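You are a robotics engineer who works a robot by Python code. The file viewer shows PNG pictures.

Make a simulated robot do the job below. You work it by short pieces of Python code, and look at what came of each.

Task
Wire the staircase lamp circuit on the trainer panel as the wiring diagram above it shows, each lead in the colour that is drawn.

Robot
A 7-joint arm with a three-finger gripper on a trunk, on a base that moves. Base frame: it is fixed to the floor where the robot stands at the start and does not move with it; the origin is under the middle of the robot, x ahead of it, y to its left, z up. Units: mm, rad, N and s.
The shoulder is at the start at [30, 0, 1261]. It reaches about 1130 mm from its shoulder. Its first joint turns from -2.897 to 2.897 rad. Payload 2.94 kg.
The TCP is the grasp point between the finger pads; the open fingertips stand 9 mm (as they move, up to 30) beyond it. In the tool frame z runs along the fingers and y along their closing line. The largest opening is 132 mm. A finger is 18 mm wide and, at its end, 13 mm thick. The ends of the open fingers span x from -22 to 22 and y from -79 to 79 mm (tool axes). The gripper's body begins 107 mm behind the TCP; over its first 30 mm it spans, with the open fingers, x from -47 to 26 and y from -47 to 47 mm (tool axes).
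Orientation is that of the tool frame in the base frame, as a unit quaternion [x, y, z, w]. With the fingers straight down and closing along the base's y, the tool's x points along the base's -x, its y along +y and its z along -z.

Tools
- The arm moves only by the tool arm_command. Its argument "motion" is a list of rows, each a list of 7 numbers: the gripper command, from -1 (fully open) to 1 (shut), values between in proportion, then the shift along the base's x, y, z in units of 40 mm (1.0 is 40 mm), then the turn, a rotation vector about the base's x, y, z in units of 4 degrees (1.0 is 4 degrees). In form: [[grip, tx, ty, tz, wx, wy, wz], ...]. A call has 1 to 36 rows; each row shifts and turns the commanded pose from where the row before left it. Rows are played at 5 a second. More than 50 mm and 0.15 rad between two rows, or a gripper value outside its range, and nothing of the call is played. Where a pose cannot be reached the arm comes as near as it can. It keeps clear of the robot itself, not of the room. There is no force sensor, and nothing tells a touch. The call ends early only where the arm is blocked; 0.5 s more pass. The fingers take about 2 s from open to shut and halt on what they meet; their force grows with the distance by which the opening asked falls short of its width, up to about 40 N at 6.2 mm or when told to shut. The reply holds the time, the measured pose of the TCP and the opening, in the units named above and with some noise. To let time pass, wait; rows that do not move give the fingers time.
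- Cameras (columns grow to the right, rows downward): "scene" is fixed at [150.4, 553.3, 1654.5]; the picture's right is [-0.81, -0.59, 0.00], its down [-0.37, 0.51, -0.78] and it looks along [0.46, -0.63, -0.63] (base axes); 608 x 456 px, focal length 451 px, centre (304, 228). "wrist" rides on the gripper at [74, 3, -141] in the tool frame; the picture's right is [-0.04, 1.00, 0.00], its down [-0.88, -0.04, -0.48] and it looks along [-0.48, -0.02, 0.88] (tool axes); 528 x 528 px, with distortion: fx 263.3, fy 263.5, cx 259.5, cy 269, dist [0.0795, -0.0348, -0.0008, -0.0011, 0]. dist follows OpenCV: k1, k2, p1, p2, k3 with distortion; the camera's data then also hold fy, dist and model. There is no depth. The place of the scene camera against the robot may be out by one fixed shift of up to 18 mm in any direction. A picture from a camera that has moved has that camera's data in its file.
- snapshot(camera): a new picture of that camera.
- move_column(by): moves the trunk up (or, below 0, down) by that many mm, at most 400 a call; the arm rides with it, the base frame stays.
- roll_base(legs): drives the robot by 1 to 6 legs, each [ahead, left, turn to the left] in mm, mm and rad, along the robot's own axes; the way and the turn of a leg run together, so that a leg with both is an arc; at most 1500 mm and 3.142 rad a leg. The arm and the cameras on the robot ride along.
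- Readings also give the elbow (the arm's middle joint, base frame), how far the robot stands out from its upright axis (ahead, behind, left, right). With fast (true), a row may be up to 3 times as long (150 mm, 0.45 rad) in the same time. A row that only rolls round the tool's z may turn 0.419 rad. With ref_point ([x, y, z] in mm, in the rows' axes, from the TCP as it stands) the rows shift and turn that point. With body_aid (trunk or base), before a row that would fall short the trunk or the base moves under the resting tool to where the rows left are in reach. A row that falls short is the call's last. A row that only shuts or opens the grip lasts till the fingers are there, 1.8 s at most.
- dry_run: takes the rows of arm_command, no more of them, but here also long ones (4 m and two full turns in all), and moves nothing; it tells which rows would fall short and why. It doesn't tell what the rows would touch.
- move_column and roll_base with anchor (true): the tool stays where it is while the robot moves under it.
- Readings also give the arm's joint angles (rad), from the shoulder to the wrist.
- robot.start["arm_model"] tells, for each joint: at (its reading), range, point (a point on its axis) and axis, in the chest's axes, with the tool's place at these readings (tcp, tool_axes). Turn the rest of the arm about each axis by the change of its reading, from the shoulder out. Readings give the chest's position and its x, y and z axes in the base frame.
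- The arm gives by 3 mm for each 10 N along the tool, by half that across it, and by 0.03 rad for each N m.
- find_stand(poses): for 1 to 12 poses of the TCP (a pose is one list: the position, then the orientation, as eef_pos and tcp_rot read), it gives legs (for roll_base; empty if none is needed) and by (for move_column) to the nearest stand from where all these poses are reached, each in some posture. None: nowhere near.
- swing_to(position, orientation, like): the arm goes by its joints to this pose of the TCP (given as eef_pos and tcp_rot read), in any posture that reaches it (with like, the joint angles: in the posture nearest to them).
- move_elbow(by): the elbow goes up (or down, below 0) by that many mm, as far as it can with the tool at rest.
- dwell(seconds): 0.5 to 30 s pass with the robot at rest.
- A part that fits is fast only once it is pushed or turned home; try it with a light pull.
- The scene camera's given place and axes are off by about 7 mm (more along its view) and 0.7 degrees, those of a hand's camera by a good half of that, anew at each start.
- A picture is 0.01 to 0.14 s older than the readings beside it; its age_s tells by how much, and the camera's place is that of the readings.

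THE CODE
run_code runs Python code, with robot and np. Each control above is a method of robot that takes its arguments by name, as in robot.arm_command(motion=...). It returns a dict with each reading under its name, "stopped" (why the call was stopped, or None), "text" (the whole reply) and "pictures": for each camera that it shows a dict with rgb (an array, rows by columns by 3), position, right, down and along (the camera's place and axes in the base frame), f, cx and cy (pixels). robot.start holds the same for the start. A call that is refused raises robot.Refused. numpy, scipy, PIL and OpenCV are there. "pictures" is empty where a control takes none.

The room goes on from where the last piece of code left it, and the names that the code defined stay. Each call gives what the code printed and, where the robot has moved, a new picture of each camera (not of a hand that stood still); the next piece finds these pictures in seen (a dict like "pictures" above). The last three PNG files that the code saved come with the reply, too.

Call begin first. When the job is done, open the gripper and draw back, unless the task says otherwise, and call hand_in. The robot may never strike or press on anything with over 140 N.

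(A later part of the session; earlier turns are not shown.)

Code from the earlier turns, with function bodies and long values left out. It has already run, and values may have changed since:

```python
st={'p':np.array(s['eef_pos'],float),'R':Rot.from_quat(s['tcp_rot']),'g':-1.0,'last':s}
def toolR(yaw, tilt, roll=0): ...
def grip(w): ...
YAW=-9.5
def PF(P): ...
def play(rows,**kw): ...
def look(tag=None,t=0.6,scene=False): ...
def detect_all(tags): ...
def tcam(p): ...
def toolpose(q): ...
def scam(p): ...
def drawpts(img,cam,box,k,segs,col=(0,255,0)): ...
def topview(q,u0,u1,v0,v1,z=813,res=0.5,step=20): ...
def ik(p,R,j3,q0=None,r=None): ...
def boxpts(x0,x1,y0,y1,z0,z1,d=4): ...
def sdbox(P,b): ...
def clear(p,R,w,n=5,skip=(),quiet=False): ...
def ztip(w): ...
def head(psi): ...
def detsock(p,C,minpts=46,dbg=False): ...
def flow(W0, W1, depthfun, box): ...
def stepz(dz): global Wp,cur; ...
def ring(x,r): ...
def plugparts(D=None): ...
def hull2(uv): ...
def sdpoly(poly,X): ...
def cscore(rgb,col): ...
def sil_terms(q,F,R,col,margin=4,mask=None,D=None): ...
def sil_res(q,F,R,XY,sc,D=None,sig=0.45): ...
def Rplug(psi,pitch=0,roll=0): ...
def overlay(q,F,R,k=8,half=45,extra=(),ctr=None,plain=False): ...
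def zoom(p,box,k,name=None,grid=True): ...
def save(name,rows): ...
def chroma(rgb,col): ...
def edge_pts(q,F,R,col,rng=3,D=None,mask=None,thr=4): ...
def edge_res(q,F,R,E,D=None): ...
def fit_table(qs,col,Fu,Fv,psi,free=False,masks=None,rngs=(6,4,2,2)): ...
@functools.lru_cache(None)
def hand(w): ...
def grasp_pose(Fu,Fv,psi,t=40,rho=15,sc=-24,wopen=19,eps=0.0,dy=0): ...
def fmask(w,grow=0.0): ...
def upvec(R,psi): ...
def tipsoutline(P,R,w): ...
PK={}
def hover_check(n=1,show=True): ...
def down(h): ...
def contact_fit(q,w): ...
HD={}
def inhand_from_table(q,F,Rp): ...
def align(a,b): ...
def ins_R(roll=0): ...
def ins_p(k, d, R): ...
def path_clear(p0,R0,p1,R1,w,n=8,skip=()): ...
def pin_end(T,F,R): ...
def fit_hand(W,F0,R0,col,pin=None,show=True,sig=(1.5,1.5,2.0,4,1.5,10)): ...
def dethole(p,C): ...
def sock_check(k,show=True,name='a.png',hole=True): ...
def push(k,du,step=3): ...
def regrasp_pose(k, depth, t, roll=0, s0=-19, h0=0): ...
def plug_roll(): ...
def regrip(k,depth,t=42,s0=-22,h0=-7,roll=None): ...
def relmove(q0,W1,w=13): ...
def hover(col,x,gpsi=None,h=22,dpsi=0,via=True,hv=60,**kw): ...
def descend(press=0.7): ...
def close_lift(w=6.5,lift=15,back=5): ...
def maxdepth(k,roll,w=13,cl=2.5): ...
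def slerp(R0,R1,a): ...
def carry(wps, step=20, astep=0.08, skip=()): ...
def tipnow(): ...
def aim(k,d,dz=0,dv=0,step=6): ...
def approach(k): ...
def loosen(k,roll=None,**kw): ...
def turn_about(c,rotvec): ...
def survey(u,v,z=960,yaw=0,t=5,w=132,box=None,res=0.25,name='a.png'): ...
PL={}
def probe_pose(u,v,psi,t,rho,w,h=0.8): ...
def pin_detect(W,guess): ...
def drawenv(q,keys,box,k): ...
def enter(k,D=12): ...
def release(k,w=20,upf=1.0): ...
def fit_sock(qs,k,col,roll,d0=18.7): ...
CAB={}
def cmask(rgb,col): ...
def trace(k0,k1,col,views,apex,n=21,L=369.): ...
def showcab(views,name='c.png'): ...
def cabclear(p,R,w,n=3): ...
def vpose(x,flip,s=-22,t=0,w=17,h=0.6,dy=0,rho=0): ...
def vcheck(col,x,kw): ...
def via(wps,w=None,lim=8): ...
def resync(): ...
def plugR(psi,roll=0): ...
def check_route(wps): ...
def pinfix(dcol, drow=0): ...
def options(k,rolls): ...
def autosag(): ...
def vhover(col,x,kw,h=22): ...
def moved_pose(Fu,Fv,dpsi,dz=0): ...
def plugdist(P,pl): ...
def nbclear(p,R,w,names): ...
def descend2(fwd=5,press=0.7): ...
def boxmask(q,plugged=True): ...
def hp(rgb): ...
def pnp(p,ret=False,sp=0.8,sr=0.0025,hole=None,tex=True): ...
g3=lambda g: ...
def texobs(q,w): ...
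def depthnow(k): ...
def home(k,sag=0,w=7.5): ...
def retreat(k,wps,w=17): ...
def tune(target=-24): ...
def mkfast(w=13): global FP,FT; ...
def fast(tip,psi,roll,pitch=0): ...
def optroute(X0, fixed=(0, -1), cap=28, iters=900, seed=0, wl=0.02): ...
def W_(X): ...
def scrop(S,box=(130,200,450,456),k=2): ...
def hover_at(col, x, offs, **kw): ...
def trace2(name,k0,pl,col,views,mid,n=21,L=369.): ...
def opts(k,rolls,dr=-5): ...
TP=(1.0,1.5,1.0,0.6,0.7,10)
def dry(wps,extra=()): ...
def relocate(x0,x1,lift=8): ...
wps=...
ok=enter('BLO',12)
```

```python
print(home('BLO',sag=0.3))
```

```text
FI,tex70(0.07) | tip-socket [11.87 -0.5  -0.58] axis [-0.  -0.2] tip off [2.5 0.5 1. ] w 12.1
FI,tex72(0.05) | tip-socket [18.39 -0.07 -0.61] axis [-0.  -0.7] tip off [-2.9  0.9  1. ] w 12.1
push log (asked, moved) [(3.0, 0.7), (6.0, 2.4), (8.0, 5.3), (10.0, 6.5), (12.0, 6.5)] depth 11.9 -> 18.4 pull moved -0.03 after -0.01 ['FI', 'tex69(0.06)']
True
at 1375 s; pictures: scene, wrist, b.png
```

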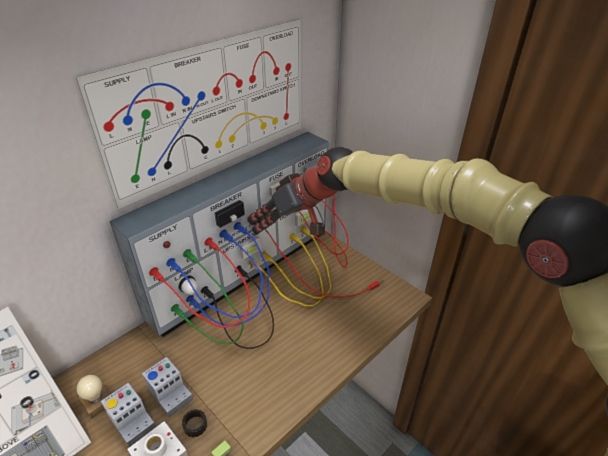

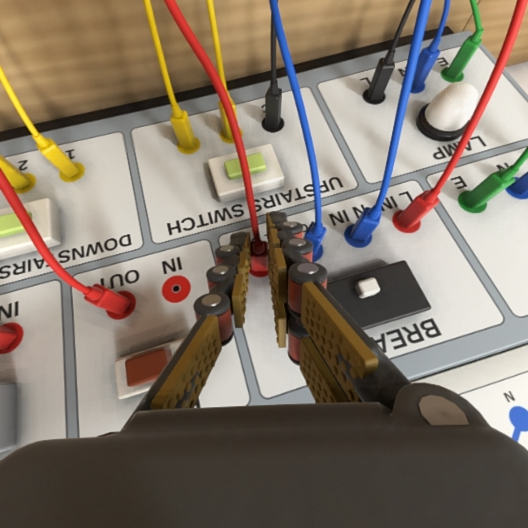

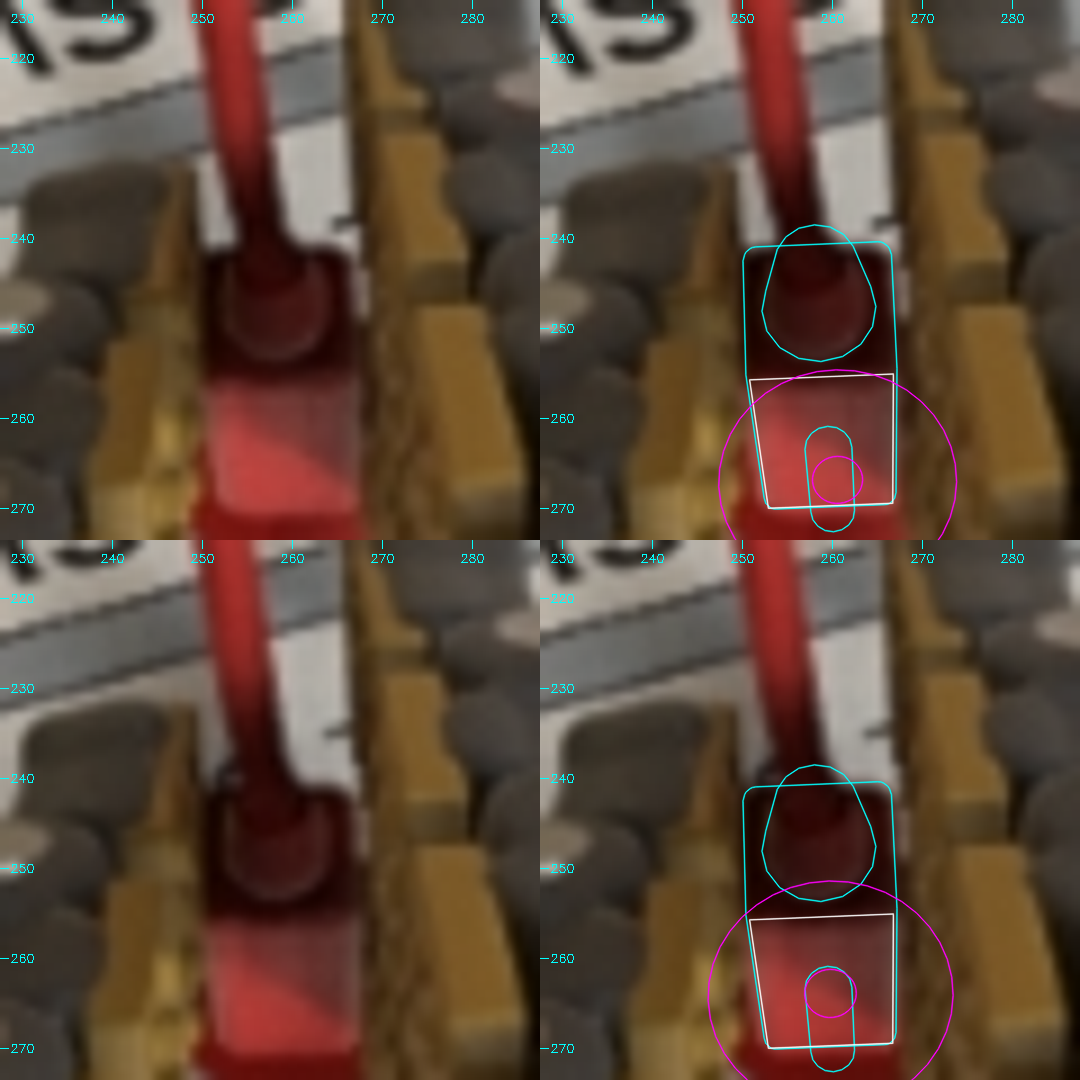

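```python
rows=retreat('BLO',[(-14,-3,11),(-45,-10,38),(-100,-18,65)],w=19)
grip(19); play(rows)
via([((-240,-60,1060),toolR(YAW,28,0))],19)
qb=look(t=1.0,scene=True); qb,n=pnp(qb,True); print(n)
qa=survey(-285,-130,995,yaw=0,t=16,w=132,box=(-330,-130,-290,20),res=0.3); Sa=scam(qa['S']); Sb=scam(qb['S'])
```

```text
(-14, -3, 11) 7.5 (14, 'Atip', 'LN-BNO')
(-45, -10, 38) 12.0 (23, 'Atip', 'LN-BNO')
(-100, -18, 65) 41.6 (65, 'Atip', 'LN-BNO')
via [94.1]
['FI']
[]
at 1384 s; pictures: scene, wrist, a.png
```

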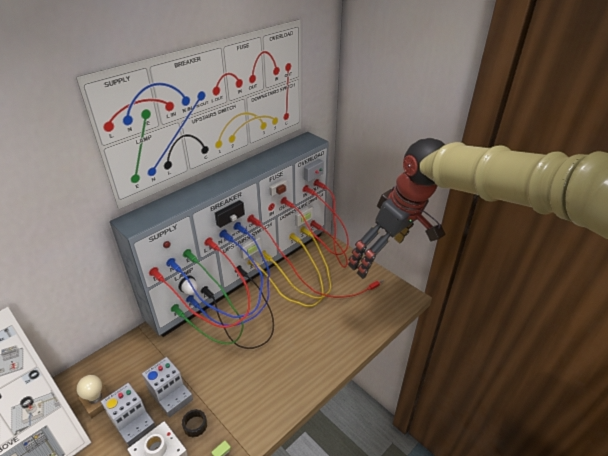

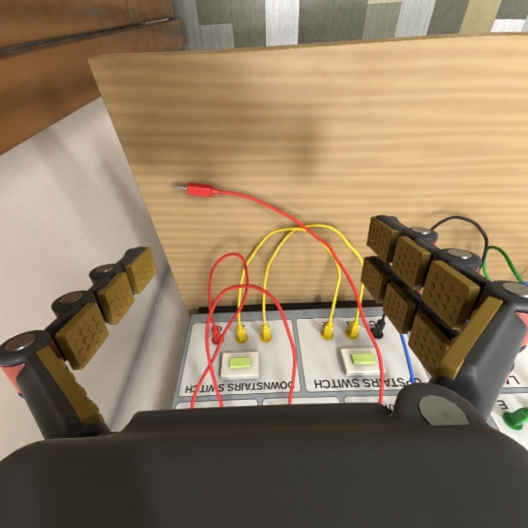

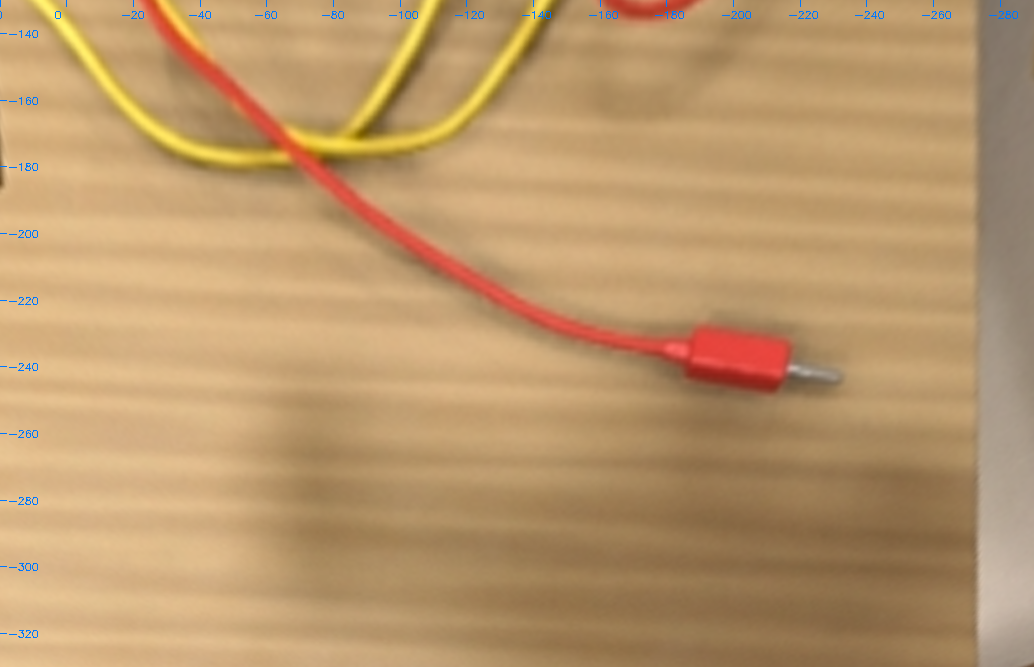

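```python
x,F,Rp,e=fit_table([qa],'red',-239.5,-215.5,-99,masks=[fmask(131)],rngs=(10,6,3,2,2)); print(x,e)
trace2('own','BLO',x,'red',[qa,qb,Sb,Sa],(-160,-40,860)); CAB['own']=CAB['own'][:-3]
save('a.png',[overlay(qa,F,Rp,8,40,plain=True),overlay(qb,F,Rp,8,40,plain=True)])
```

```text
[-238.165 -216.201  -99.877] (46, 0.05)
own [[-38, 0, 1006], [-73, 0, 991], [-102, -2, 965], [-122, -10, 936], [-141, -19, 905], [-161, -31, 876], [-179, -50, 850], [-194, -78, 830], [-209, -109, 816], [-223, -143, 809], [-232, -179, 807]]
at 1384 s; pictures: a.png
```

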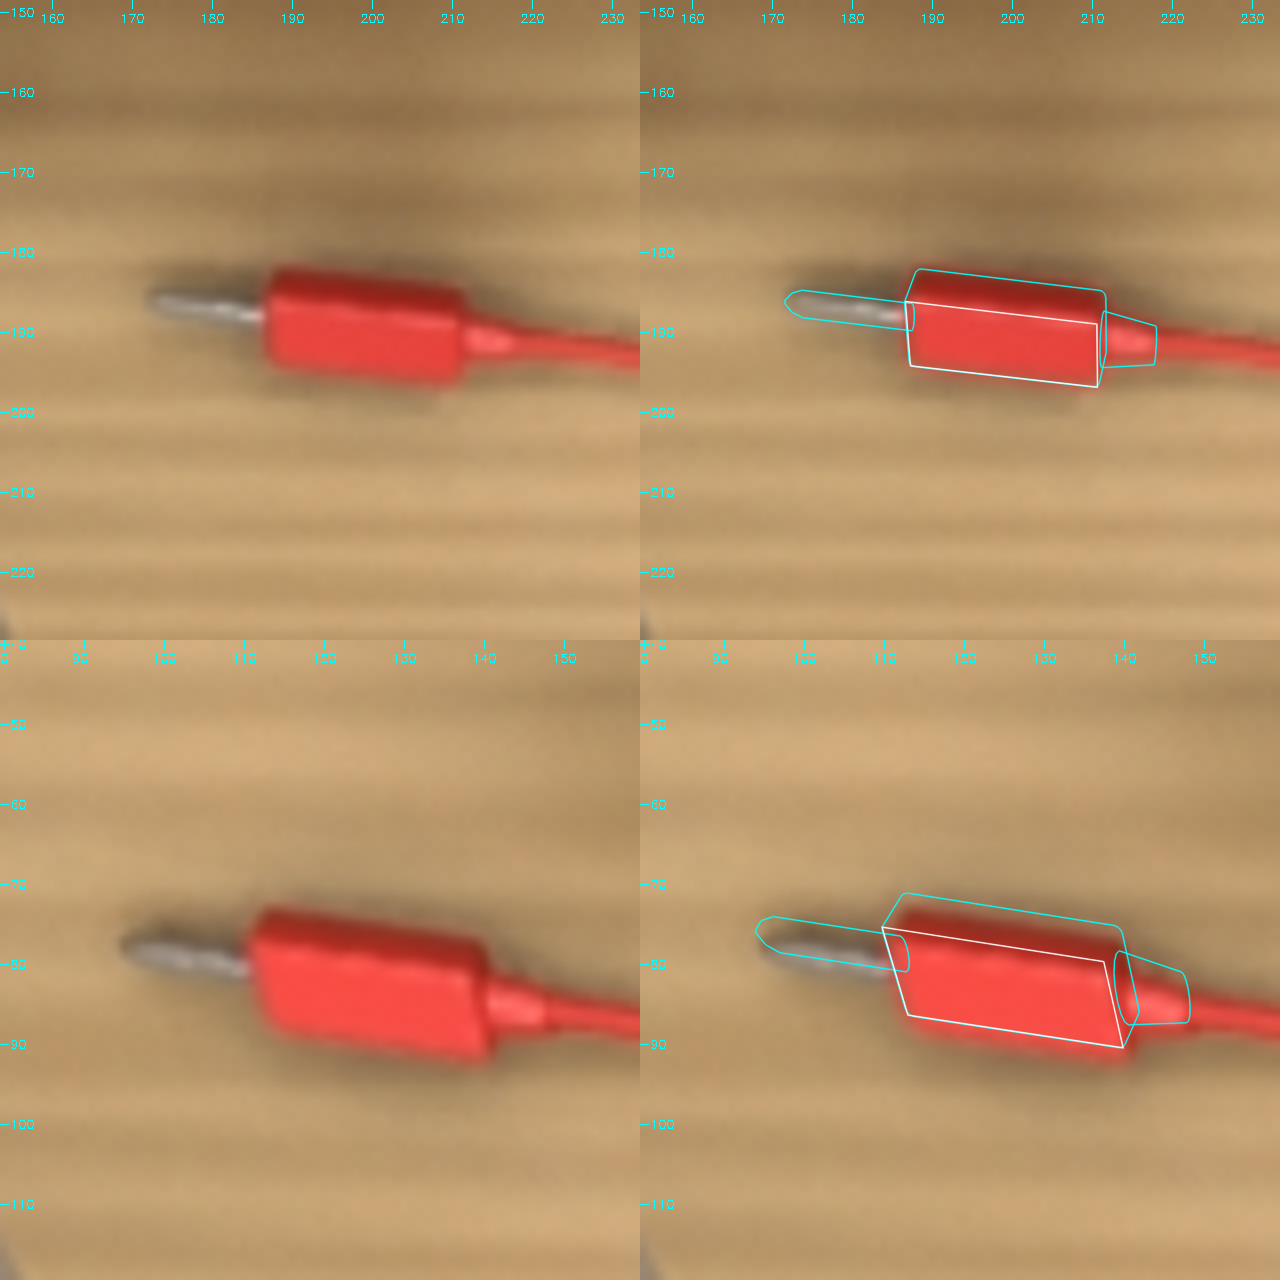

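```python
PL['r10R']=tuple(x)
pg,Rg,dep=grasp_pose(*x,t=38,rho=10,wopen=19); print(dep,cabclear(pg,Rg,19,4)); print(cabclear(pg+upvec(Rg,x[2])*16,Rg,19,3))
if cabclear(pg,Rg,19,1)[0][0]>15:
    grip(19); hover_at('red',x,[(70,10,-25),(16,0,0)],t=38,rho=10,sc=-24.5,wopen=19)
```

```text
5.411332208487916 [(33, 'palm', 'FO-OI(2)'), (34, 'cam', 'own'), (37, 'A', 'FO-OI(2)'), (40, 'A', 'own')]
[(36, 'palm', 'FO-OI(2)'), (40, 'A', 'FO-OI(2)'), (43, 'cam', 'own')]
(70, 10, -25) 68.9 (79, 'A', 'FO-OI(2)')
(16, 0, 0) 15.8 (37, 'palm', 'FO-OI(2)')
[0.215, 0.241, 0.632, 1.328, -0.808, 1.042, 2.222]
sockets [] fit [-234.307 -217.496  -99.664] (59, 0.08) to go (fwd,left,up) [ -0.706  -1.497 -17.081] rot [-0.319 -0.073  0.607] off [ 4.88  -2.213  1.324] depth 5.4
at 1391 s; pictures: scene, wrist, a.png
```

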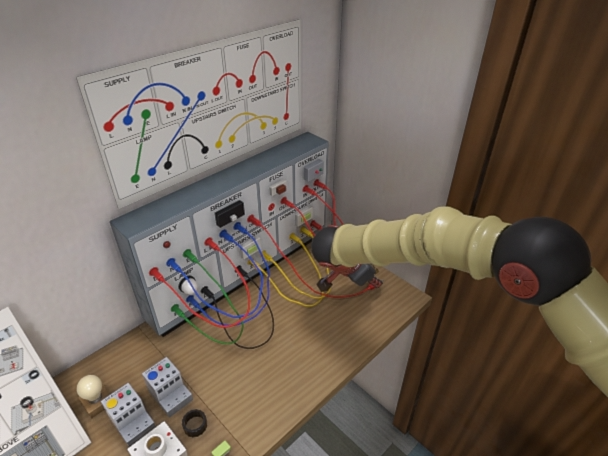

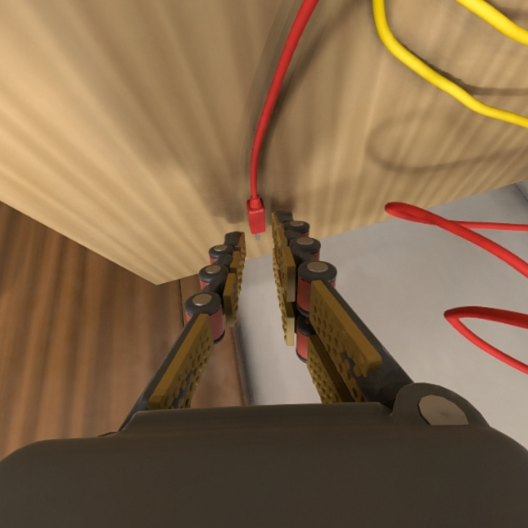

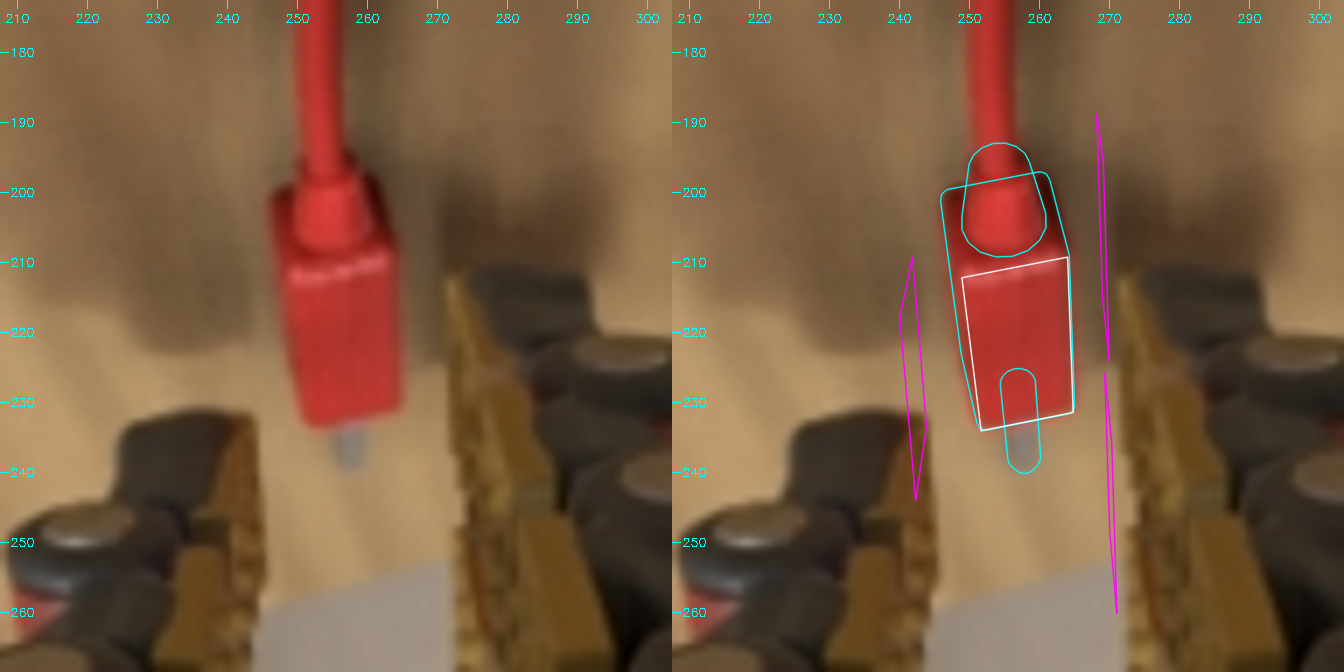

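```python
descend()
```

```text
sockets [] fit [-234.433 -220.135  -99.274] (57, 0.2) to go (fwd,left,up) [ 2.483  0.309 -9.712] rot [0.186 0.087 0.101] off [ 4.328 -2.307  2.957] depth 5.4
sockets [] fit [-235.485 -218.329  -99.227] (60, 0.25) to go (fwd,left,up) [-0.844 -0.071  0.184] rot [0.074 0.25  0.163] off [ 3.04  -2.575  2.635] depth 5.4
low was -0.1 fit [-235.51  -218.528  -99.282] (59, 0.25) sc -23.8 thumb corner above axis 0.7
w 18.6
at 1394 s; pictures: scene, wrist, a.png
```

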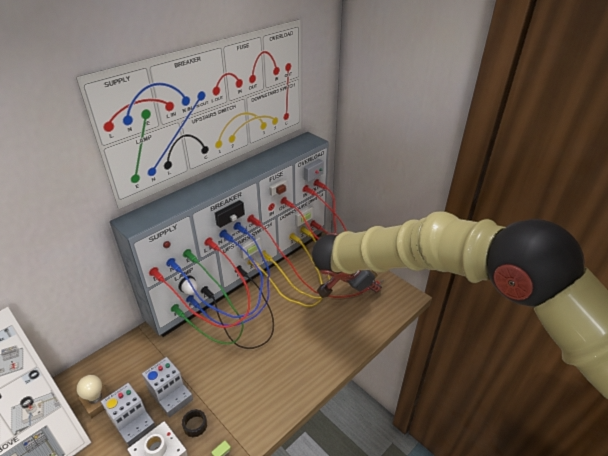

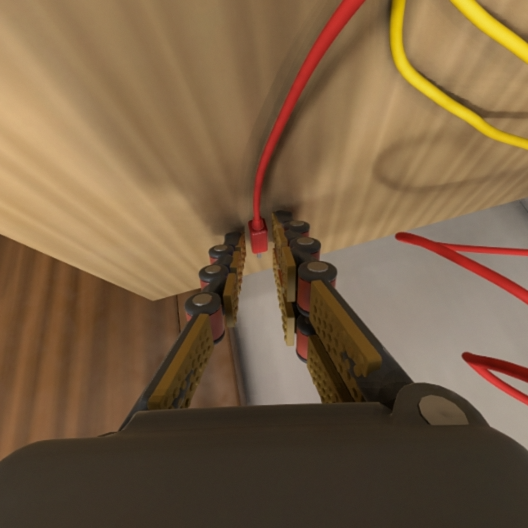

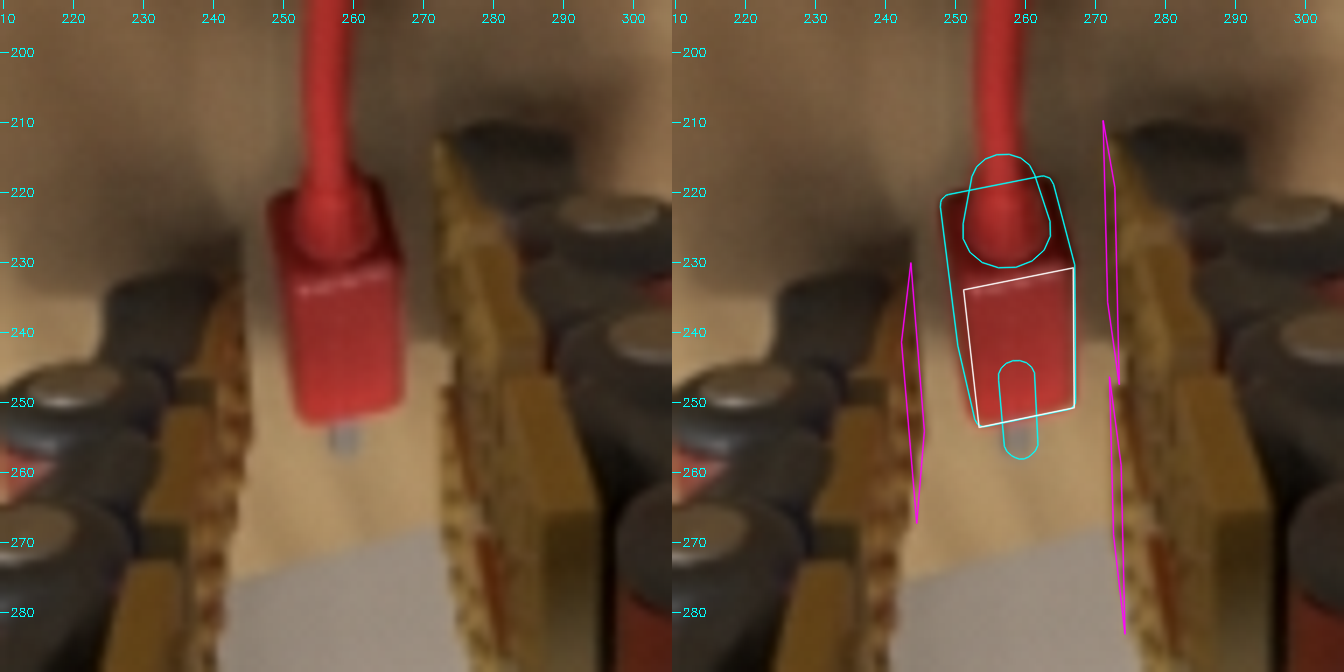

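```python
close_lift(lift=15,back=0); own=CAB.pop('own',None)
opts('FI',(-20,-30,-40,-50))
```

```text
w 12.8 12.8
pin seen at [258.2   256.236] 0.21
in hand: change [-0.296 -0.7   -0.365  0.243  3.6    4.655] 56 0.37 tip [-23.036  -0.935  54.48 ] end px [258.188 256.285] tilt 41.6 yaw -0.4
-20 16.7 clear: [(6.9, 'Btip', 'panel'), (10.6, 'T', 'cap'), (12.1, 'Ttip', 'cap')]
   regrip clear: [(5.7, 'Btip', 'panel'), (10.7, 'Ttip', 'FO'), (15.3, 'Ttip', 'panel')]
   open clear: [(7.2, 'Ttip', 'FO'), (12.4, 'Btip', 'panel'), (17.4, 'T', 'FO')]
    [(15, 'Ttip', 'FO-OI')]
-30 16.7 clear: [(6.9, 'Btip', 'panel'), (9.8, 'T', 'cap'), (11.1, 'Ttip', 'cap')]
   regrip clear: [(5.7, 'Btip', 'panel'), (10.4, 'Ttip', 'FO'), (15.2, 'T', 'cap')]
   open clear: [(7.1, 'Ttip', 'FO'), (12.4, 'Btip', 'panel'), (17.0, 'B', 'BLO')]
    [(14, 'Ttip', 'FO-OI')]
-40 16.7 clear: [(6.9, 'Btip', 'panel'), (10.5, 'B', 'BLO'), (11.0, 'T', 'cap')]
   regrip clear: [(5.7, 'Btip', 'panel'), (10.7, 'Ttip', 'FO'), (11.5, 'B', 'BLO')]
   open clear: [(7.7, 'Ttip', 'FO'), (10.5, 'B', 'BLO'), (12.4, 'Btip', 'panel')]
    [(16, 'Ttip', 'FO-OI')]
-50 16.7 clear: [(5.4, 'B', 'BLO'), (6.9, 'Btip', 'panel'), (14.3, 'Ttip', 'cap')]
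   regrip clear: [(3.6, 'B', 'BLO'), (5.7, 'Btip', 'panel'), (11.7, 'Ttip', 'FO')]
   open clear: [(7.7, 'B', 'BLO'), (9.6, 'Ttip', 'FO'), (12.4, 'Btip', 'panel')]
    [(19, 'Ttip', 'FO-OI')]
at 1397 s; pictures: scene, wrist, b.png
```

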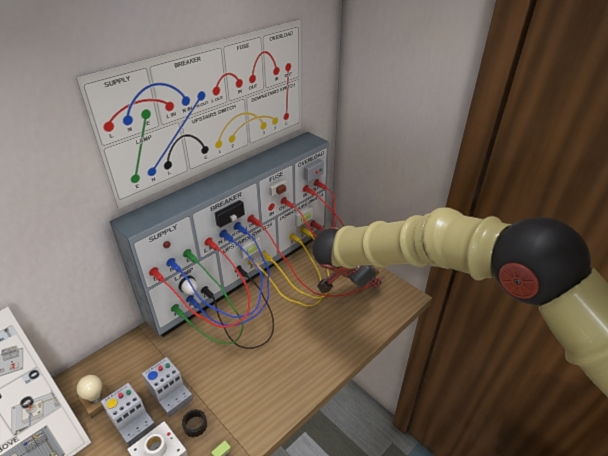

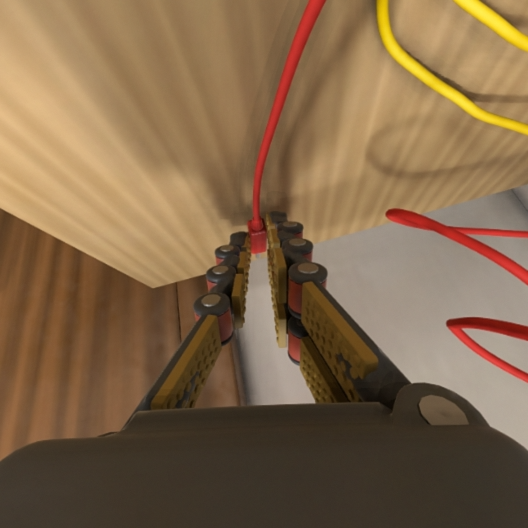

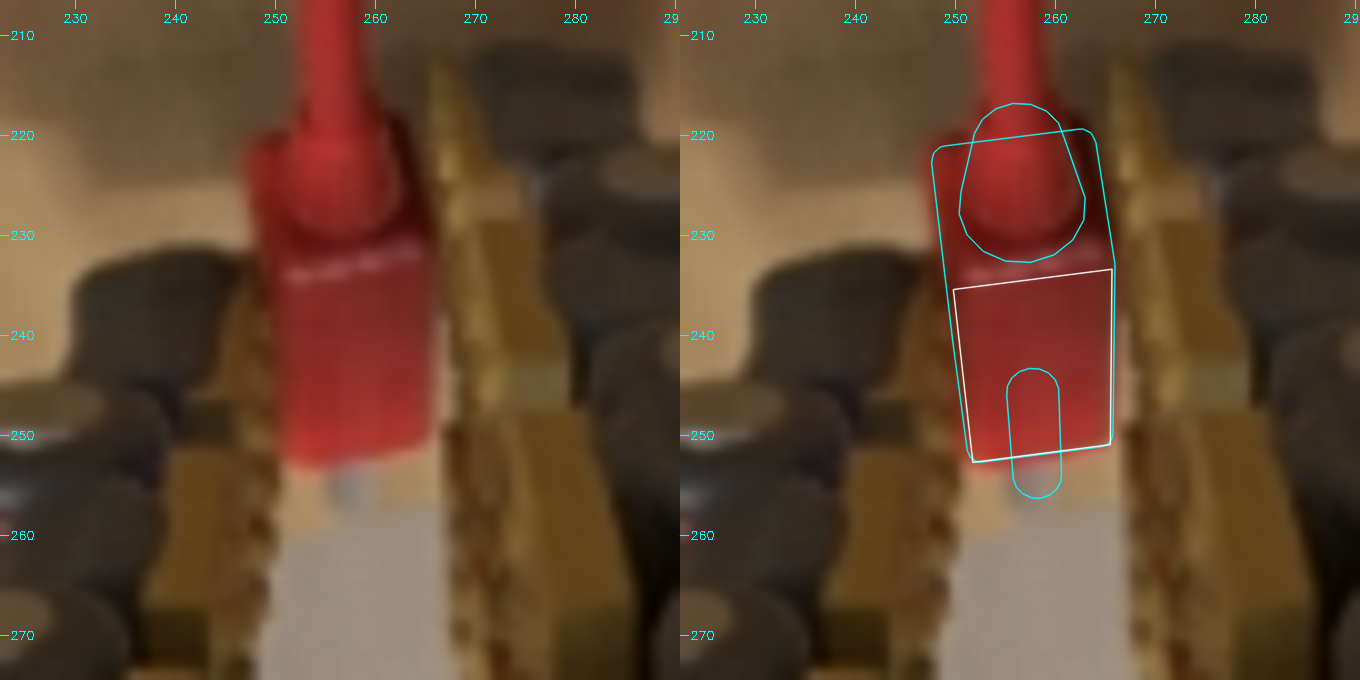

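```python
fit_hand(PK['Wb'],PK['F0'],PK['R0'],'red',pin=(257.5,257.9),sig=TP)
opts('FI',(-30,-36))
print(PF(st['p']+st['R'].apply(HD['tip'])))
wps=[((-262,-205,870),plugR(-92,6)),((-265,-150,965),plugR(-60,-5)),((-190,-85,1025),plugR(-25,-25)),((-120,-60,1028),plugR(-6,-35)),((-60,-63,1012),plugR(0,-36)),((-28,-65.2,1005.8),ins_R(-36))]
check_route(wps); dry(wps)
```

```text
in hand: change [ 0.053 -0.838  0.004 -1.003  0.416  2.982] 57 0.39 tip [-24.005  -1.462  53.228] end px [257.635 257.919] tilt 38.2 yaw -1.1
-30 15.6 clear: [(5.8, 'Btip', 'panel'), (7.7, 'T', 'cap'), (9.3, 'Ttip', 'cap')]
   regrip clear: [(5.7, 'Btip', 'panel'), (10.4, 'Ttip', 'FO'), (15.2, 'T', 'cap')]
   open clear: [(7.1, 'Ttip', 'FO'), (12.4, 'Btip', 'panel'), (17.0, 'B', 'BLO')]
    [(14, 'Ttip', 'FO-OI')]
-36 15.6 clear: [(5.8, 'Btip', 'panel'), (8.1, 'T', 'cap'), (10.0, 'Ttip', 'cap')]
   regrip clear: [(5.7, 'Btip', 'panel'), (10.5, 'Ttip', 'FO'), (14.6, 'T', 'cap')]
   open clear: [(7.4, 'Ttip', 'FO'), (12.4, 'Btip', 'panel'), (13.4, 'B', 'BLO')]
    [(15, 'Ttip', 'FO-OI')]
[-242.844 -234.337  819.128]
(-262, -205, 870) 12.3 (35, 'palm', 'FO-OI(2)')
(-265, -150, 965) 62.5 (77, 'A', 'FO-OI(2)')
(-190, -85, 1025) 155.0 (104, 'Btip', 'FO-OI(2)')
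(-120, -60, 1028) 100.0 (87, 'Atip', 'FO-OI(2)')
(-60, -63, 1012) 47.4 (45, 'Atip', 'FO-OI(2)')
(-28, -65.2, 1005.8) 27.3 (30, 'Ttip', 'FO-OI(2)')
19 every row is in reach
at 1397 s; pictures: scene, wrist, b.png
```

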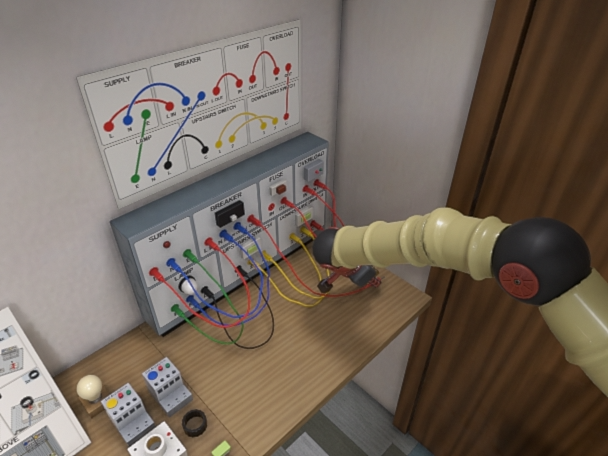

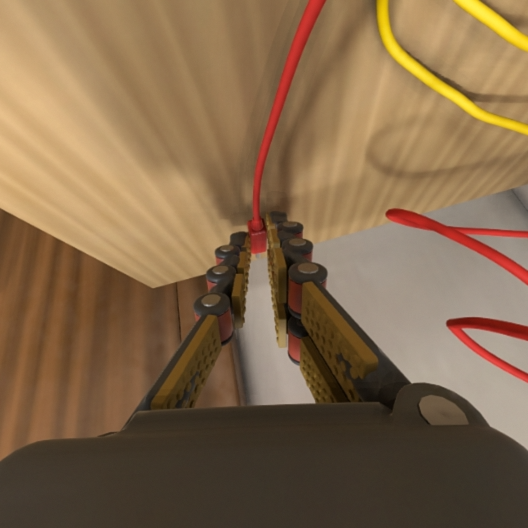

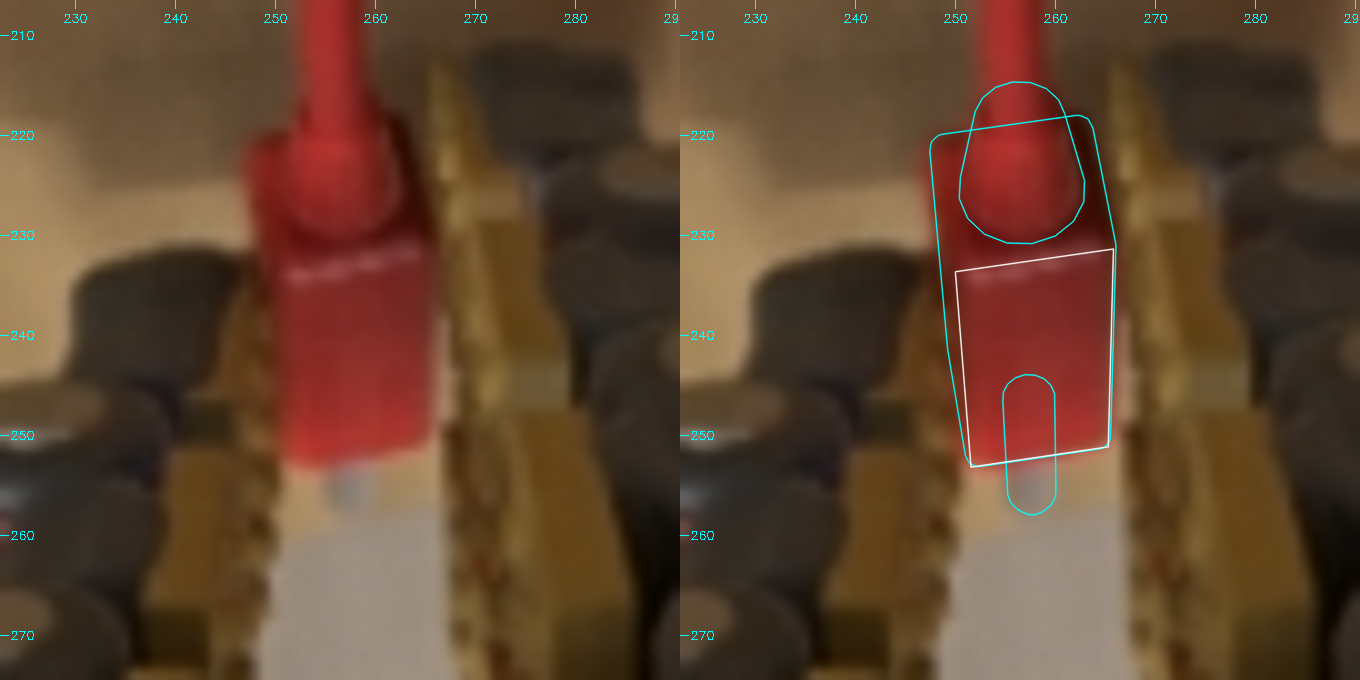

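```python
r=carry(wps[:4],18)
```

```text
path [12.3, 62.5, 155.0, 100.0]
[0.016, 0.017, 0.445, 1.508, -0.965, 0.789, 0.597] 12.8
at 1403 s; pictures: scene, wrist
```

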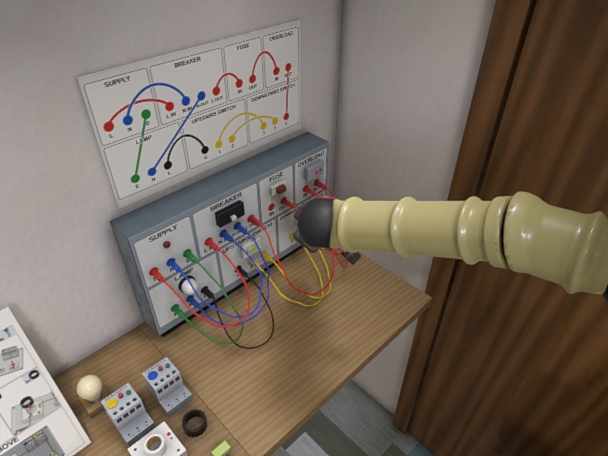

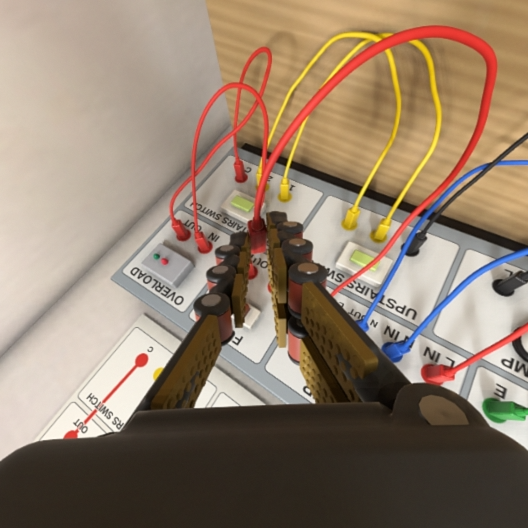

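```python
r=carry(wps[4:],15); HD['k']='FI'; sock_check('FI',show=False); approach('FI')
```

```text
path [47.4, 27.3]
[0.073, 0.216, 0.407, 1.332, -0.937, 0.686, 0.459] 12.8
FI,tex45(0.10) | tip-socket [-25.27  -2.07   1.58] axis [-0.4  0.3] tip off [ 2.7 -2.1  1.6] w 12.8
FI,tex52(0.08) | tip-socket [-13.57   0.57   0.21] axis [-0.4  0.2] tip off [ 2.2 -1.5  1.8] w 12.8
FI,tex51(0.11) | tip-socket [-7.98 -0.26  0.14] axis [-0.4  0.2] tip off [ 2.2 -1.8  1.9] w 12.8
tex56(0.06) | tip-socket [-2.68  0.22  0.12] axis [-0.5  0.3] tip off [ 2.5 -1.6  2.1] w 12.8
at 1411 s; pictures: scene, wrist, a.png
```

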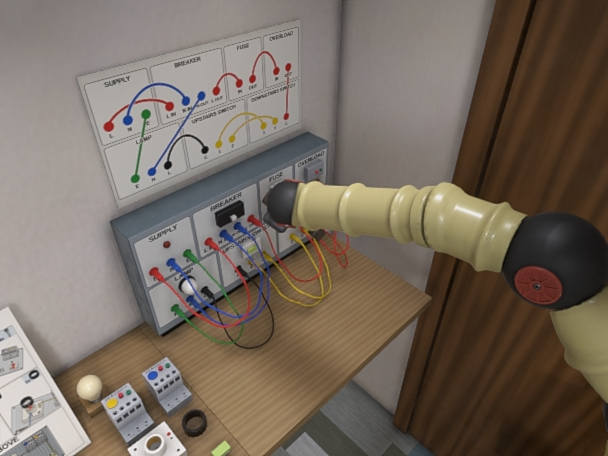

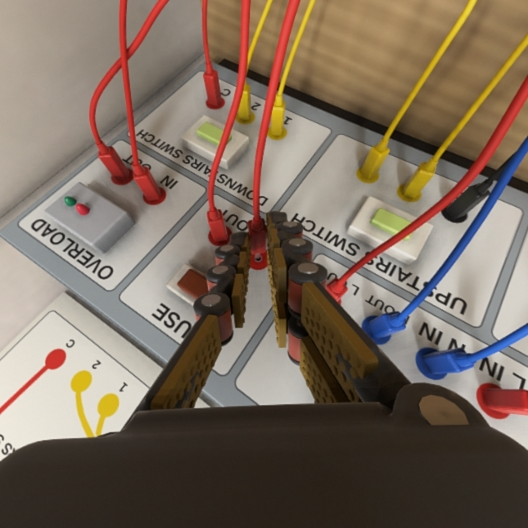

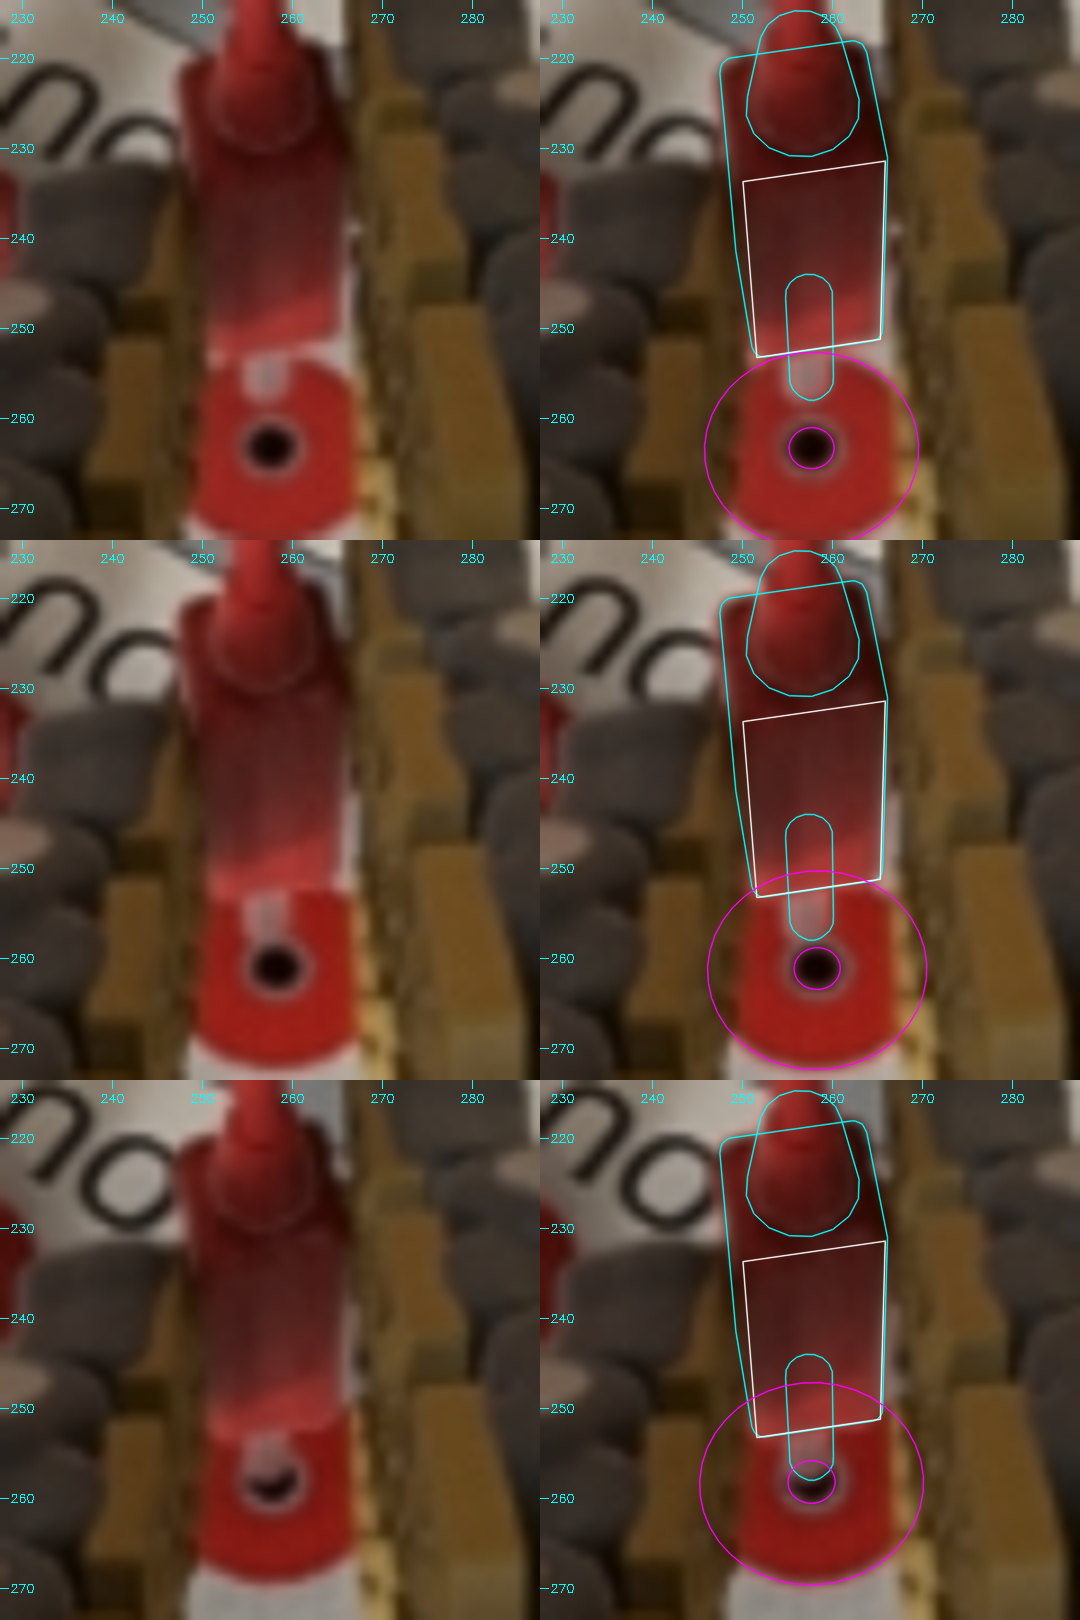

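```python
pinfix(-0.55,0.35); ok=enter('FI',12); print(ok,HD['e'])
```

```text
tex53(0.06) | tip-socket [ 0.99 -0.57 -0.48] axis [-0.4  0.3] tip off [ 2.5 -2.1  1.6] w 12.8
tex52(0.05) | tip-socket [ 4.28 -0.14 -0.18] axis [-0.4  0.4] tip off [ 2.3 -1.7  1.9] w 12.8
tex58(0.05) | tip-socket [ 7.53 -0.17 -0.23] axis [-0.5  0.3] tip off [ 2.  -1.7  1.8] w 12.8
tex57(0.06) | tip-socket [10.52 -0.17 -0.14] axis [-0.5  0.2] tip off [ 1.5 -1.7  1.9] w 12.8
tex60(0.06) | tip-socket [11.32 -0.2  -0.16] axis [-0.5  0.2] tip off [ 0.8 -1.8  1.9] w 12.8
True [11.32  -0.199 -0.162]
at 1417 s; pictures: scene, wrist, b.png
```

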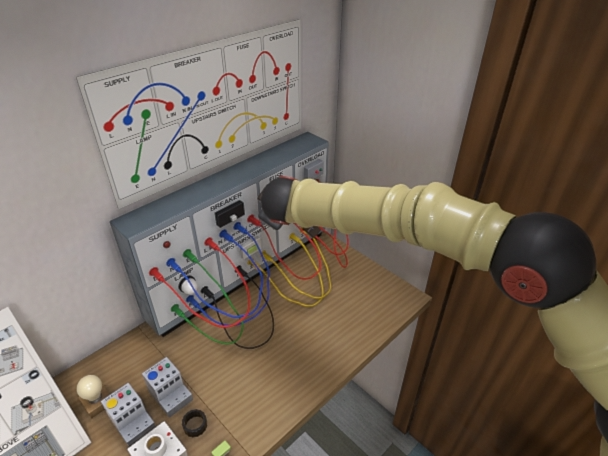

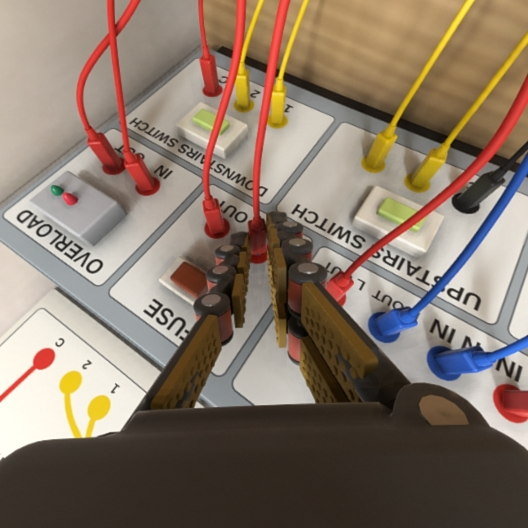

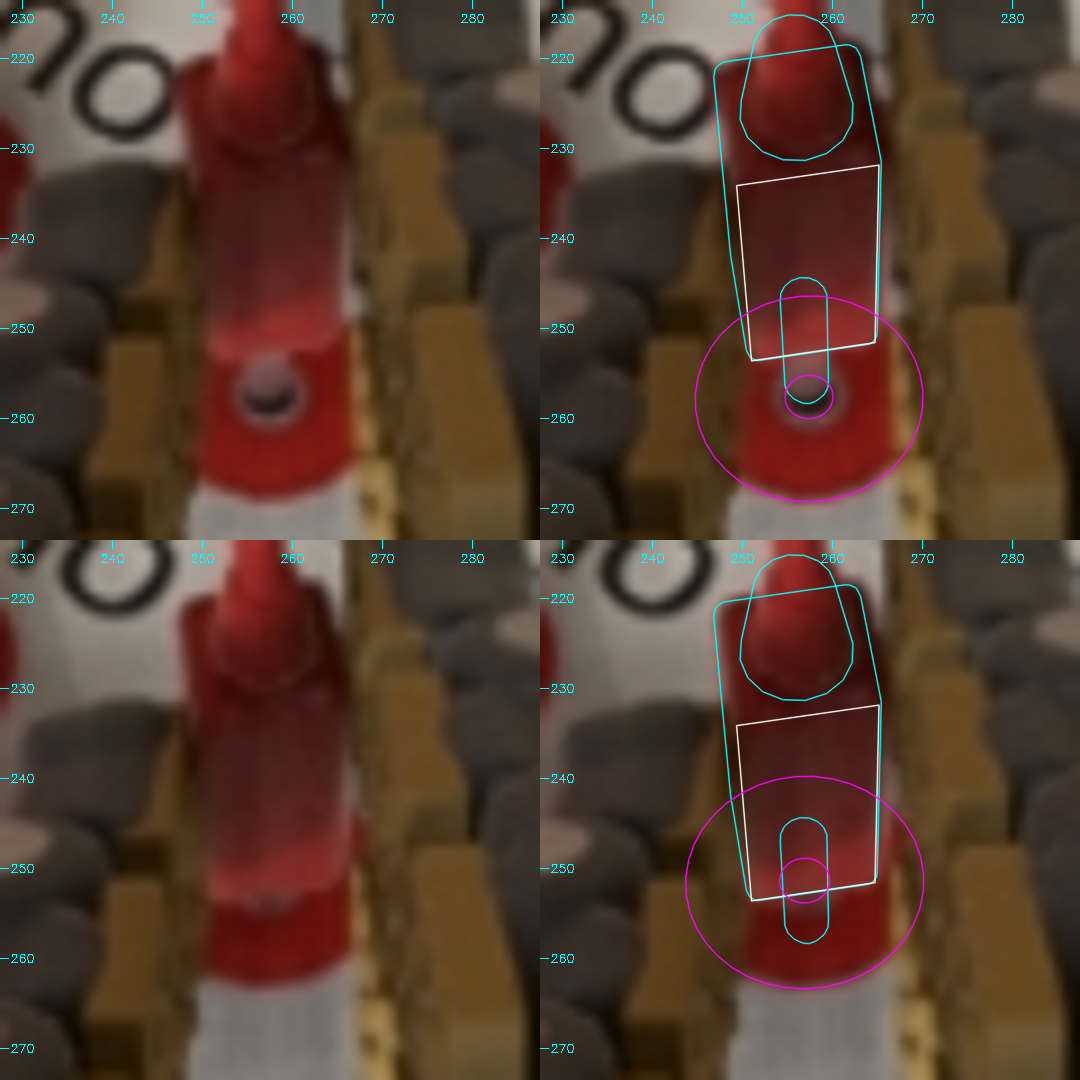

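```python
loosen('FI',roll=-41)
```

```text
tex54(0.06) | tip-socket [11.41 -0.17 -0.49] axis [-0.3  0.2] tip off [ 2.6 -1.7  1.6] w 18.2
roll -41 clear: [(5.7, 'Btip', 'panel'), (10.5, 'Ttip', 'FO'), (14.6, 'T', 'cap'), (14.9, 'B', 'BLO')]
tex56(0.06) | tip-socket [10.5  -0.25  0.76] axis [ 0.1 -0. ] tip off [ 1.8 -2.   2.3] w 18.2
at 1421 s; pictures: scene, wrist, a.png
```

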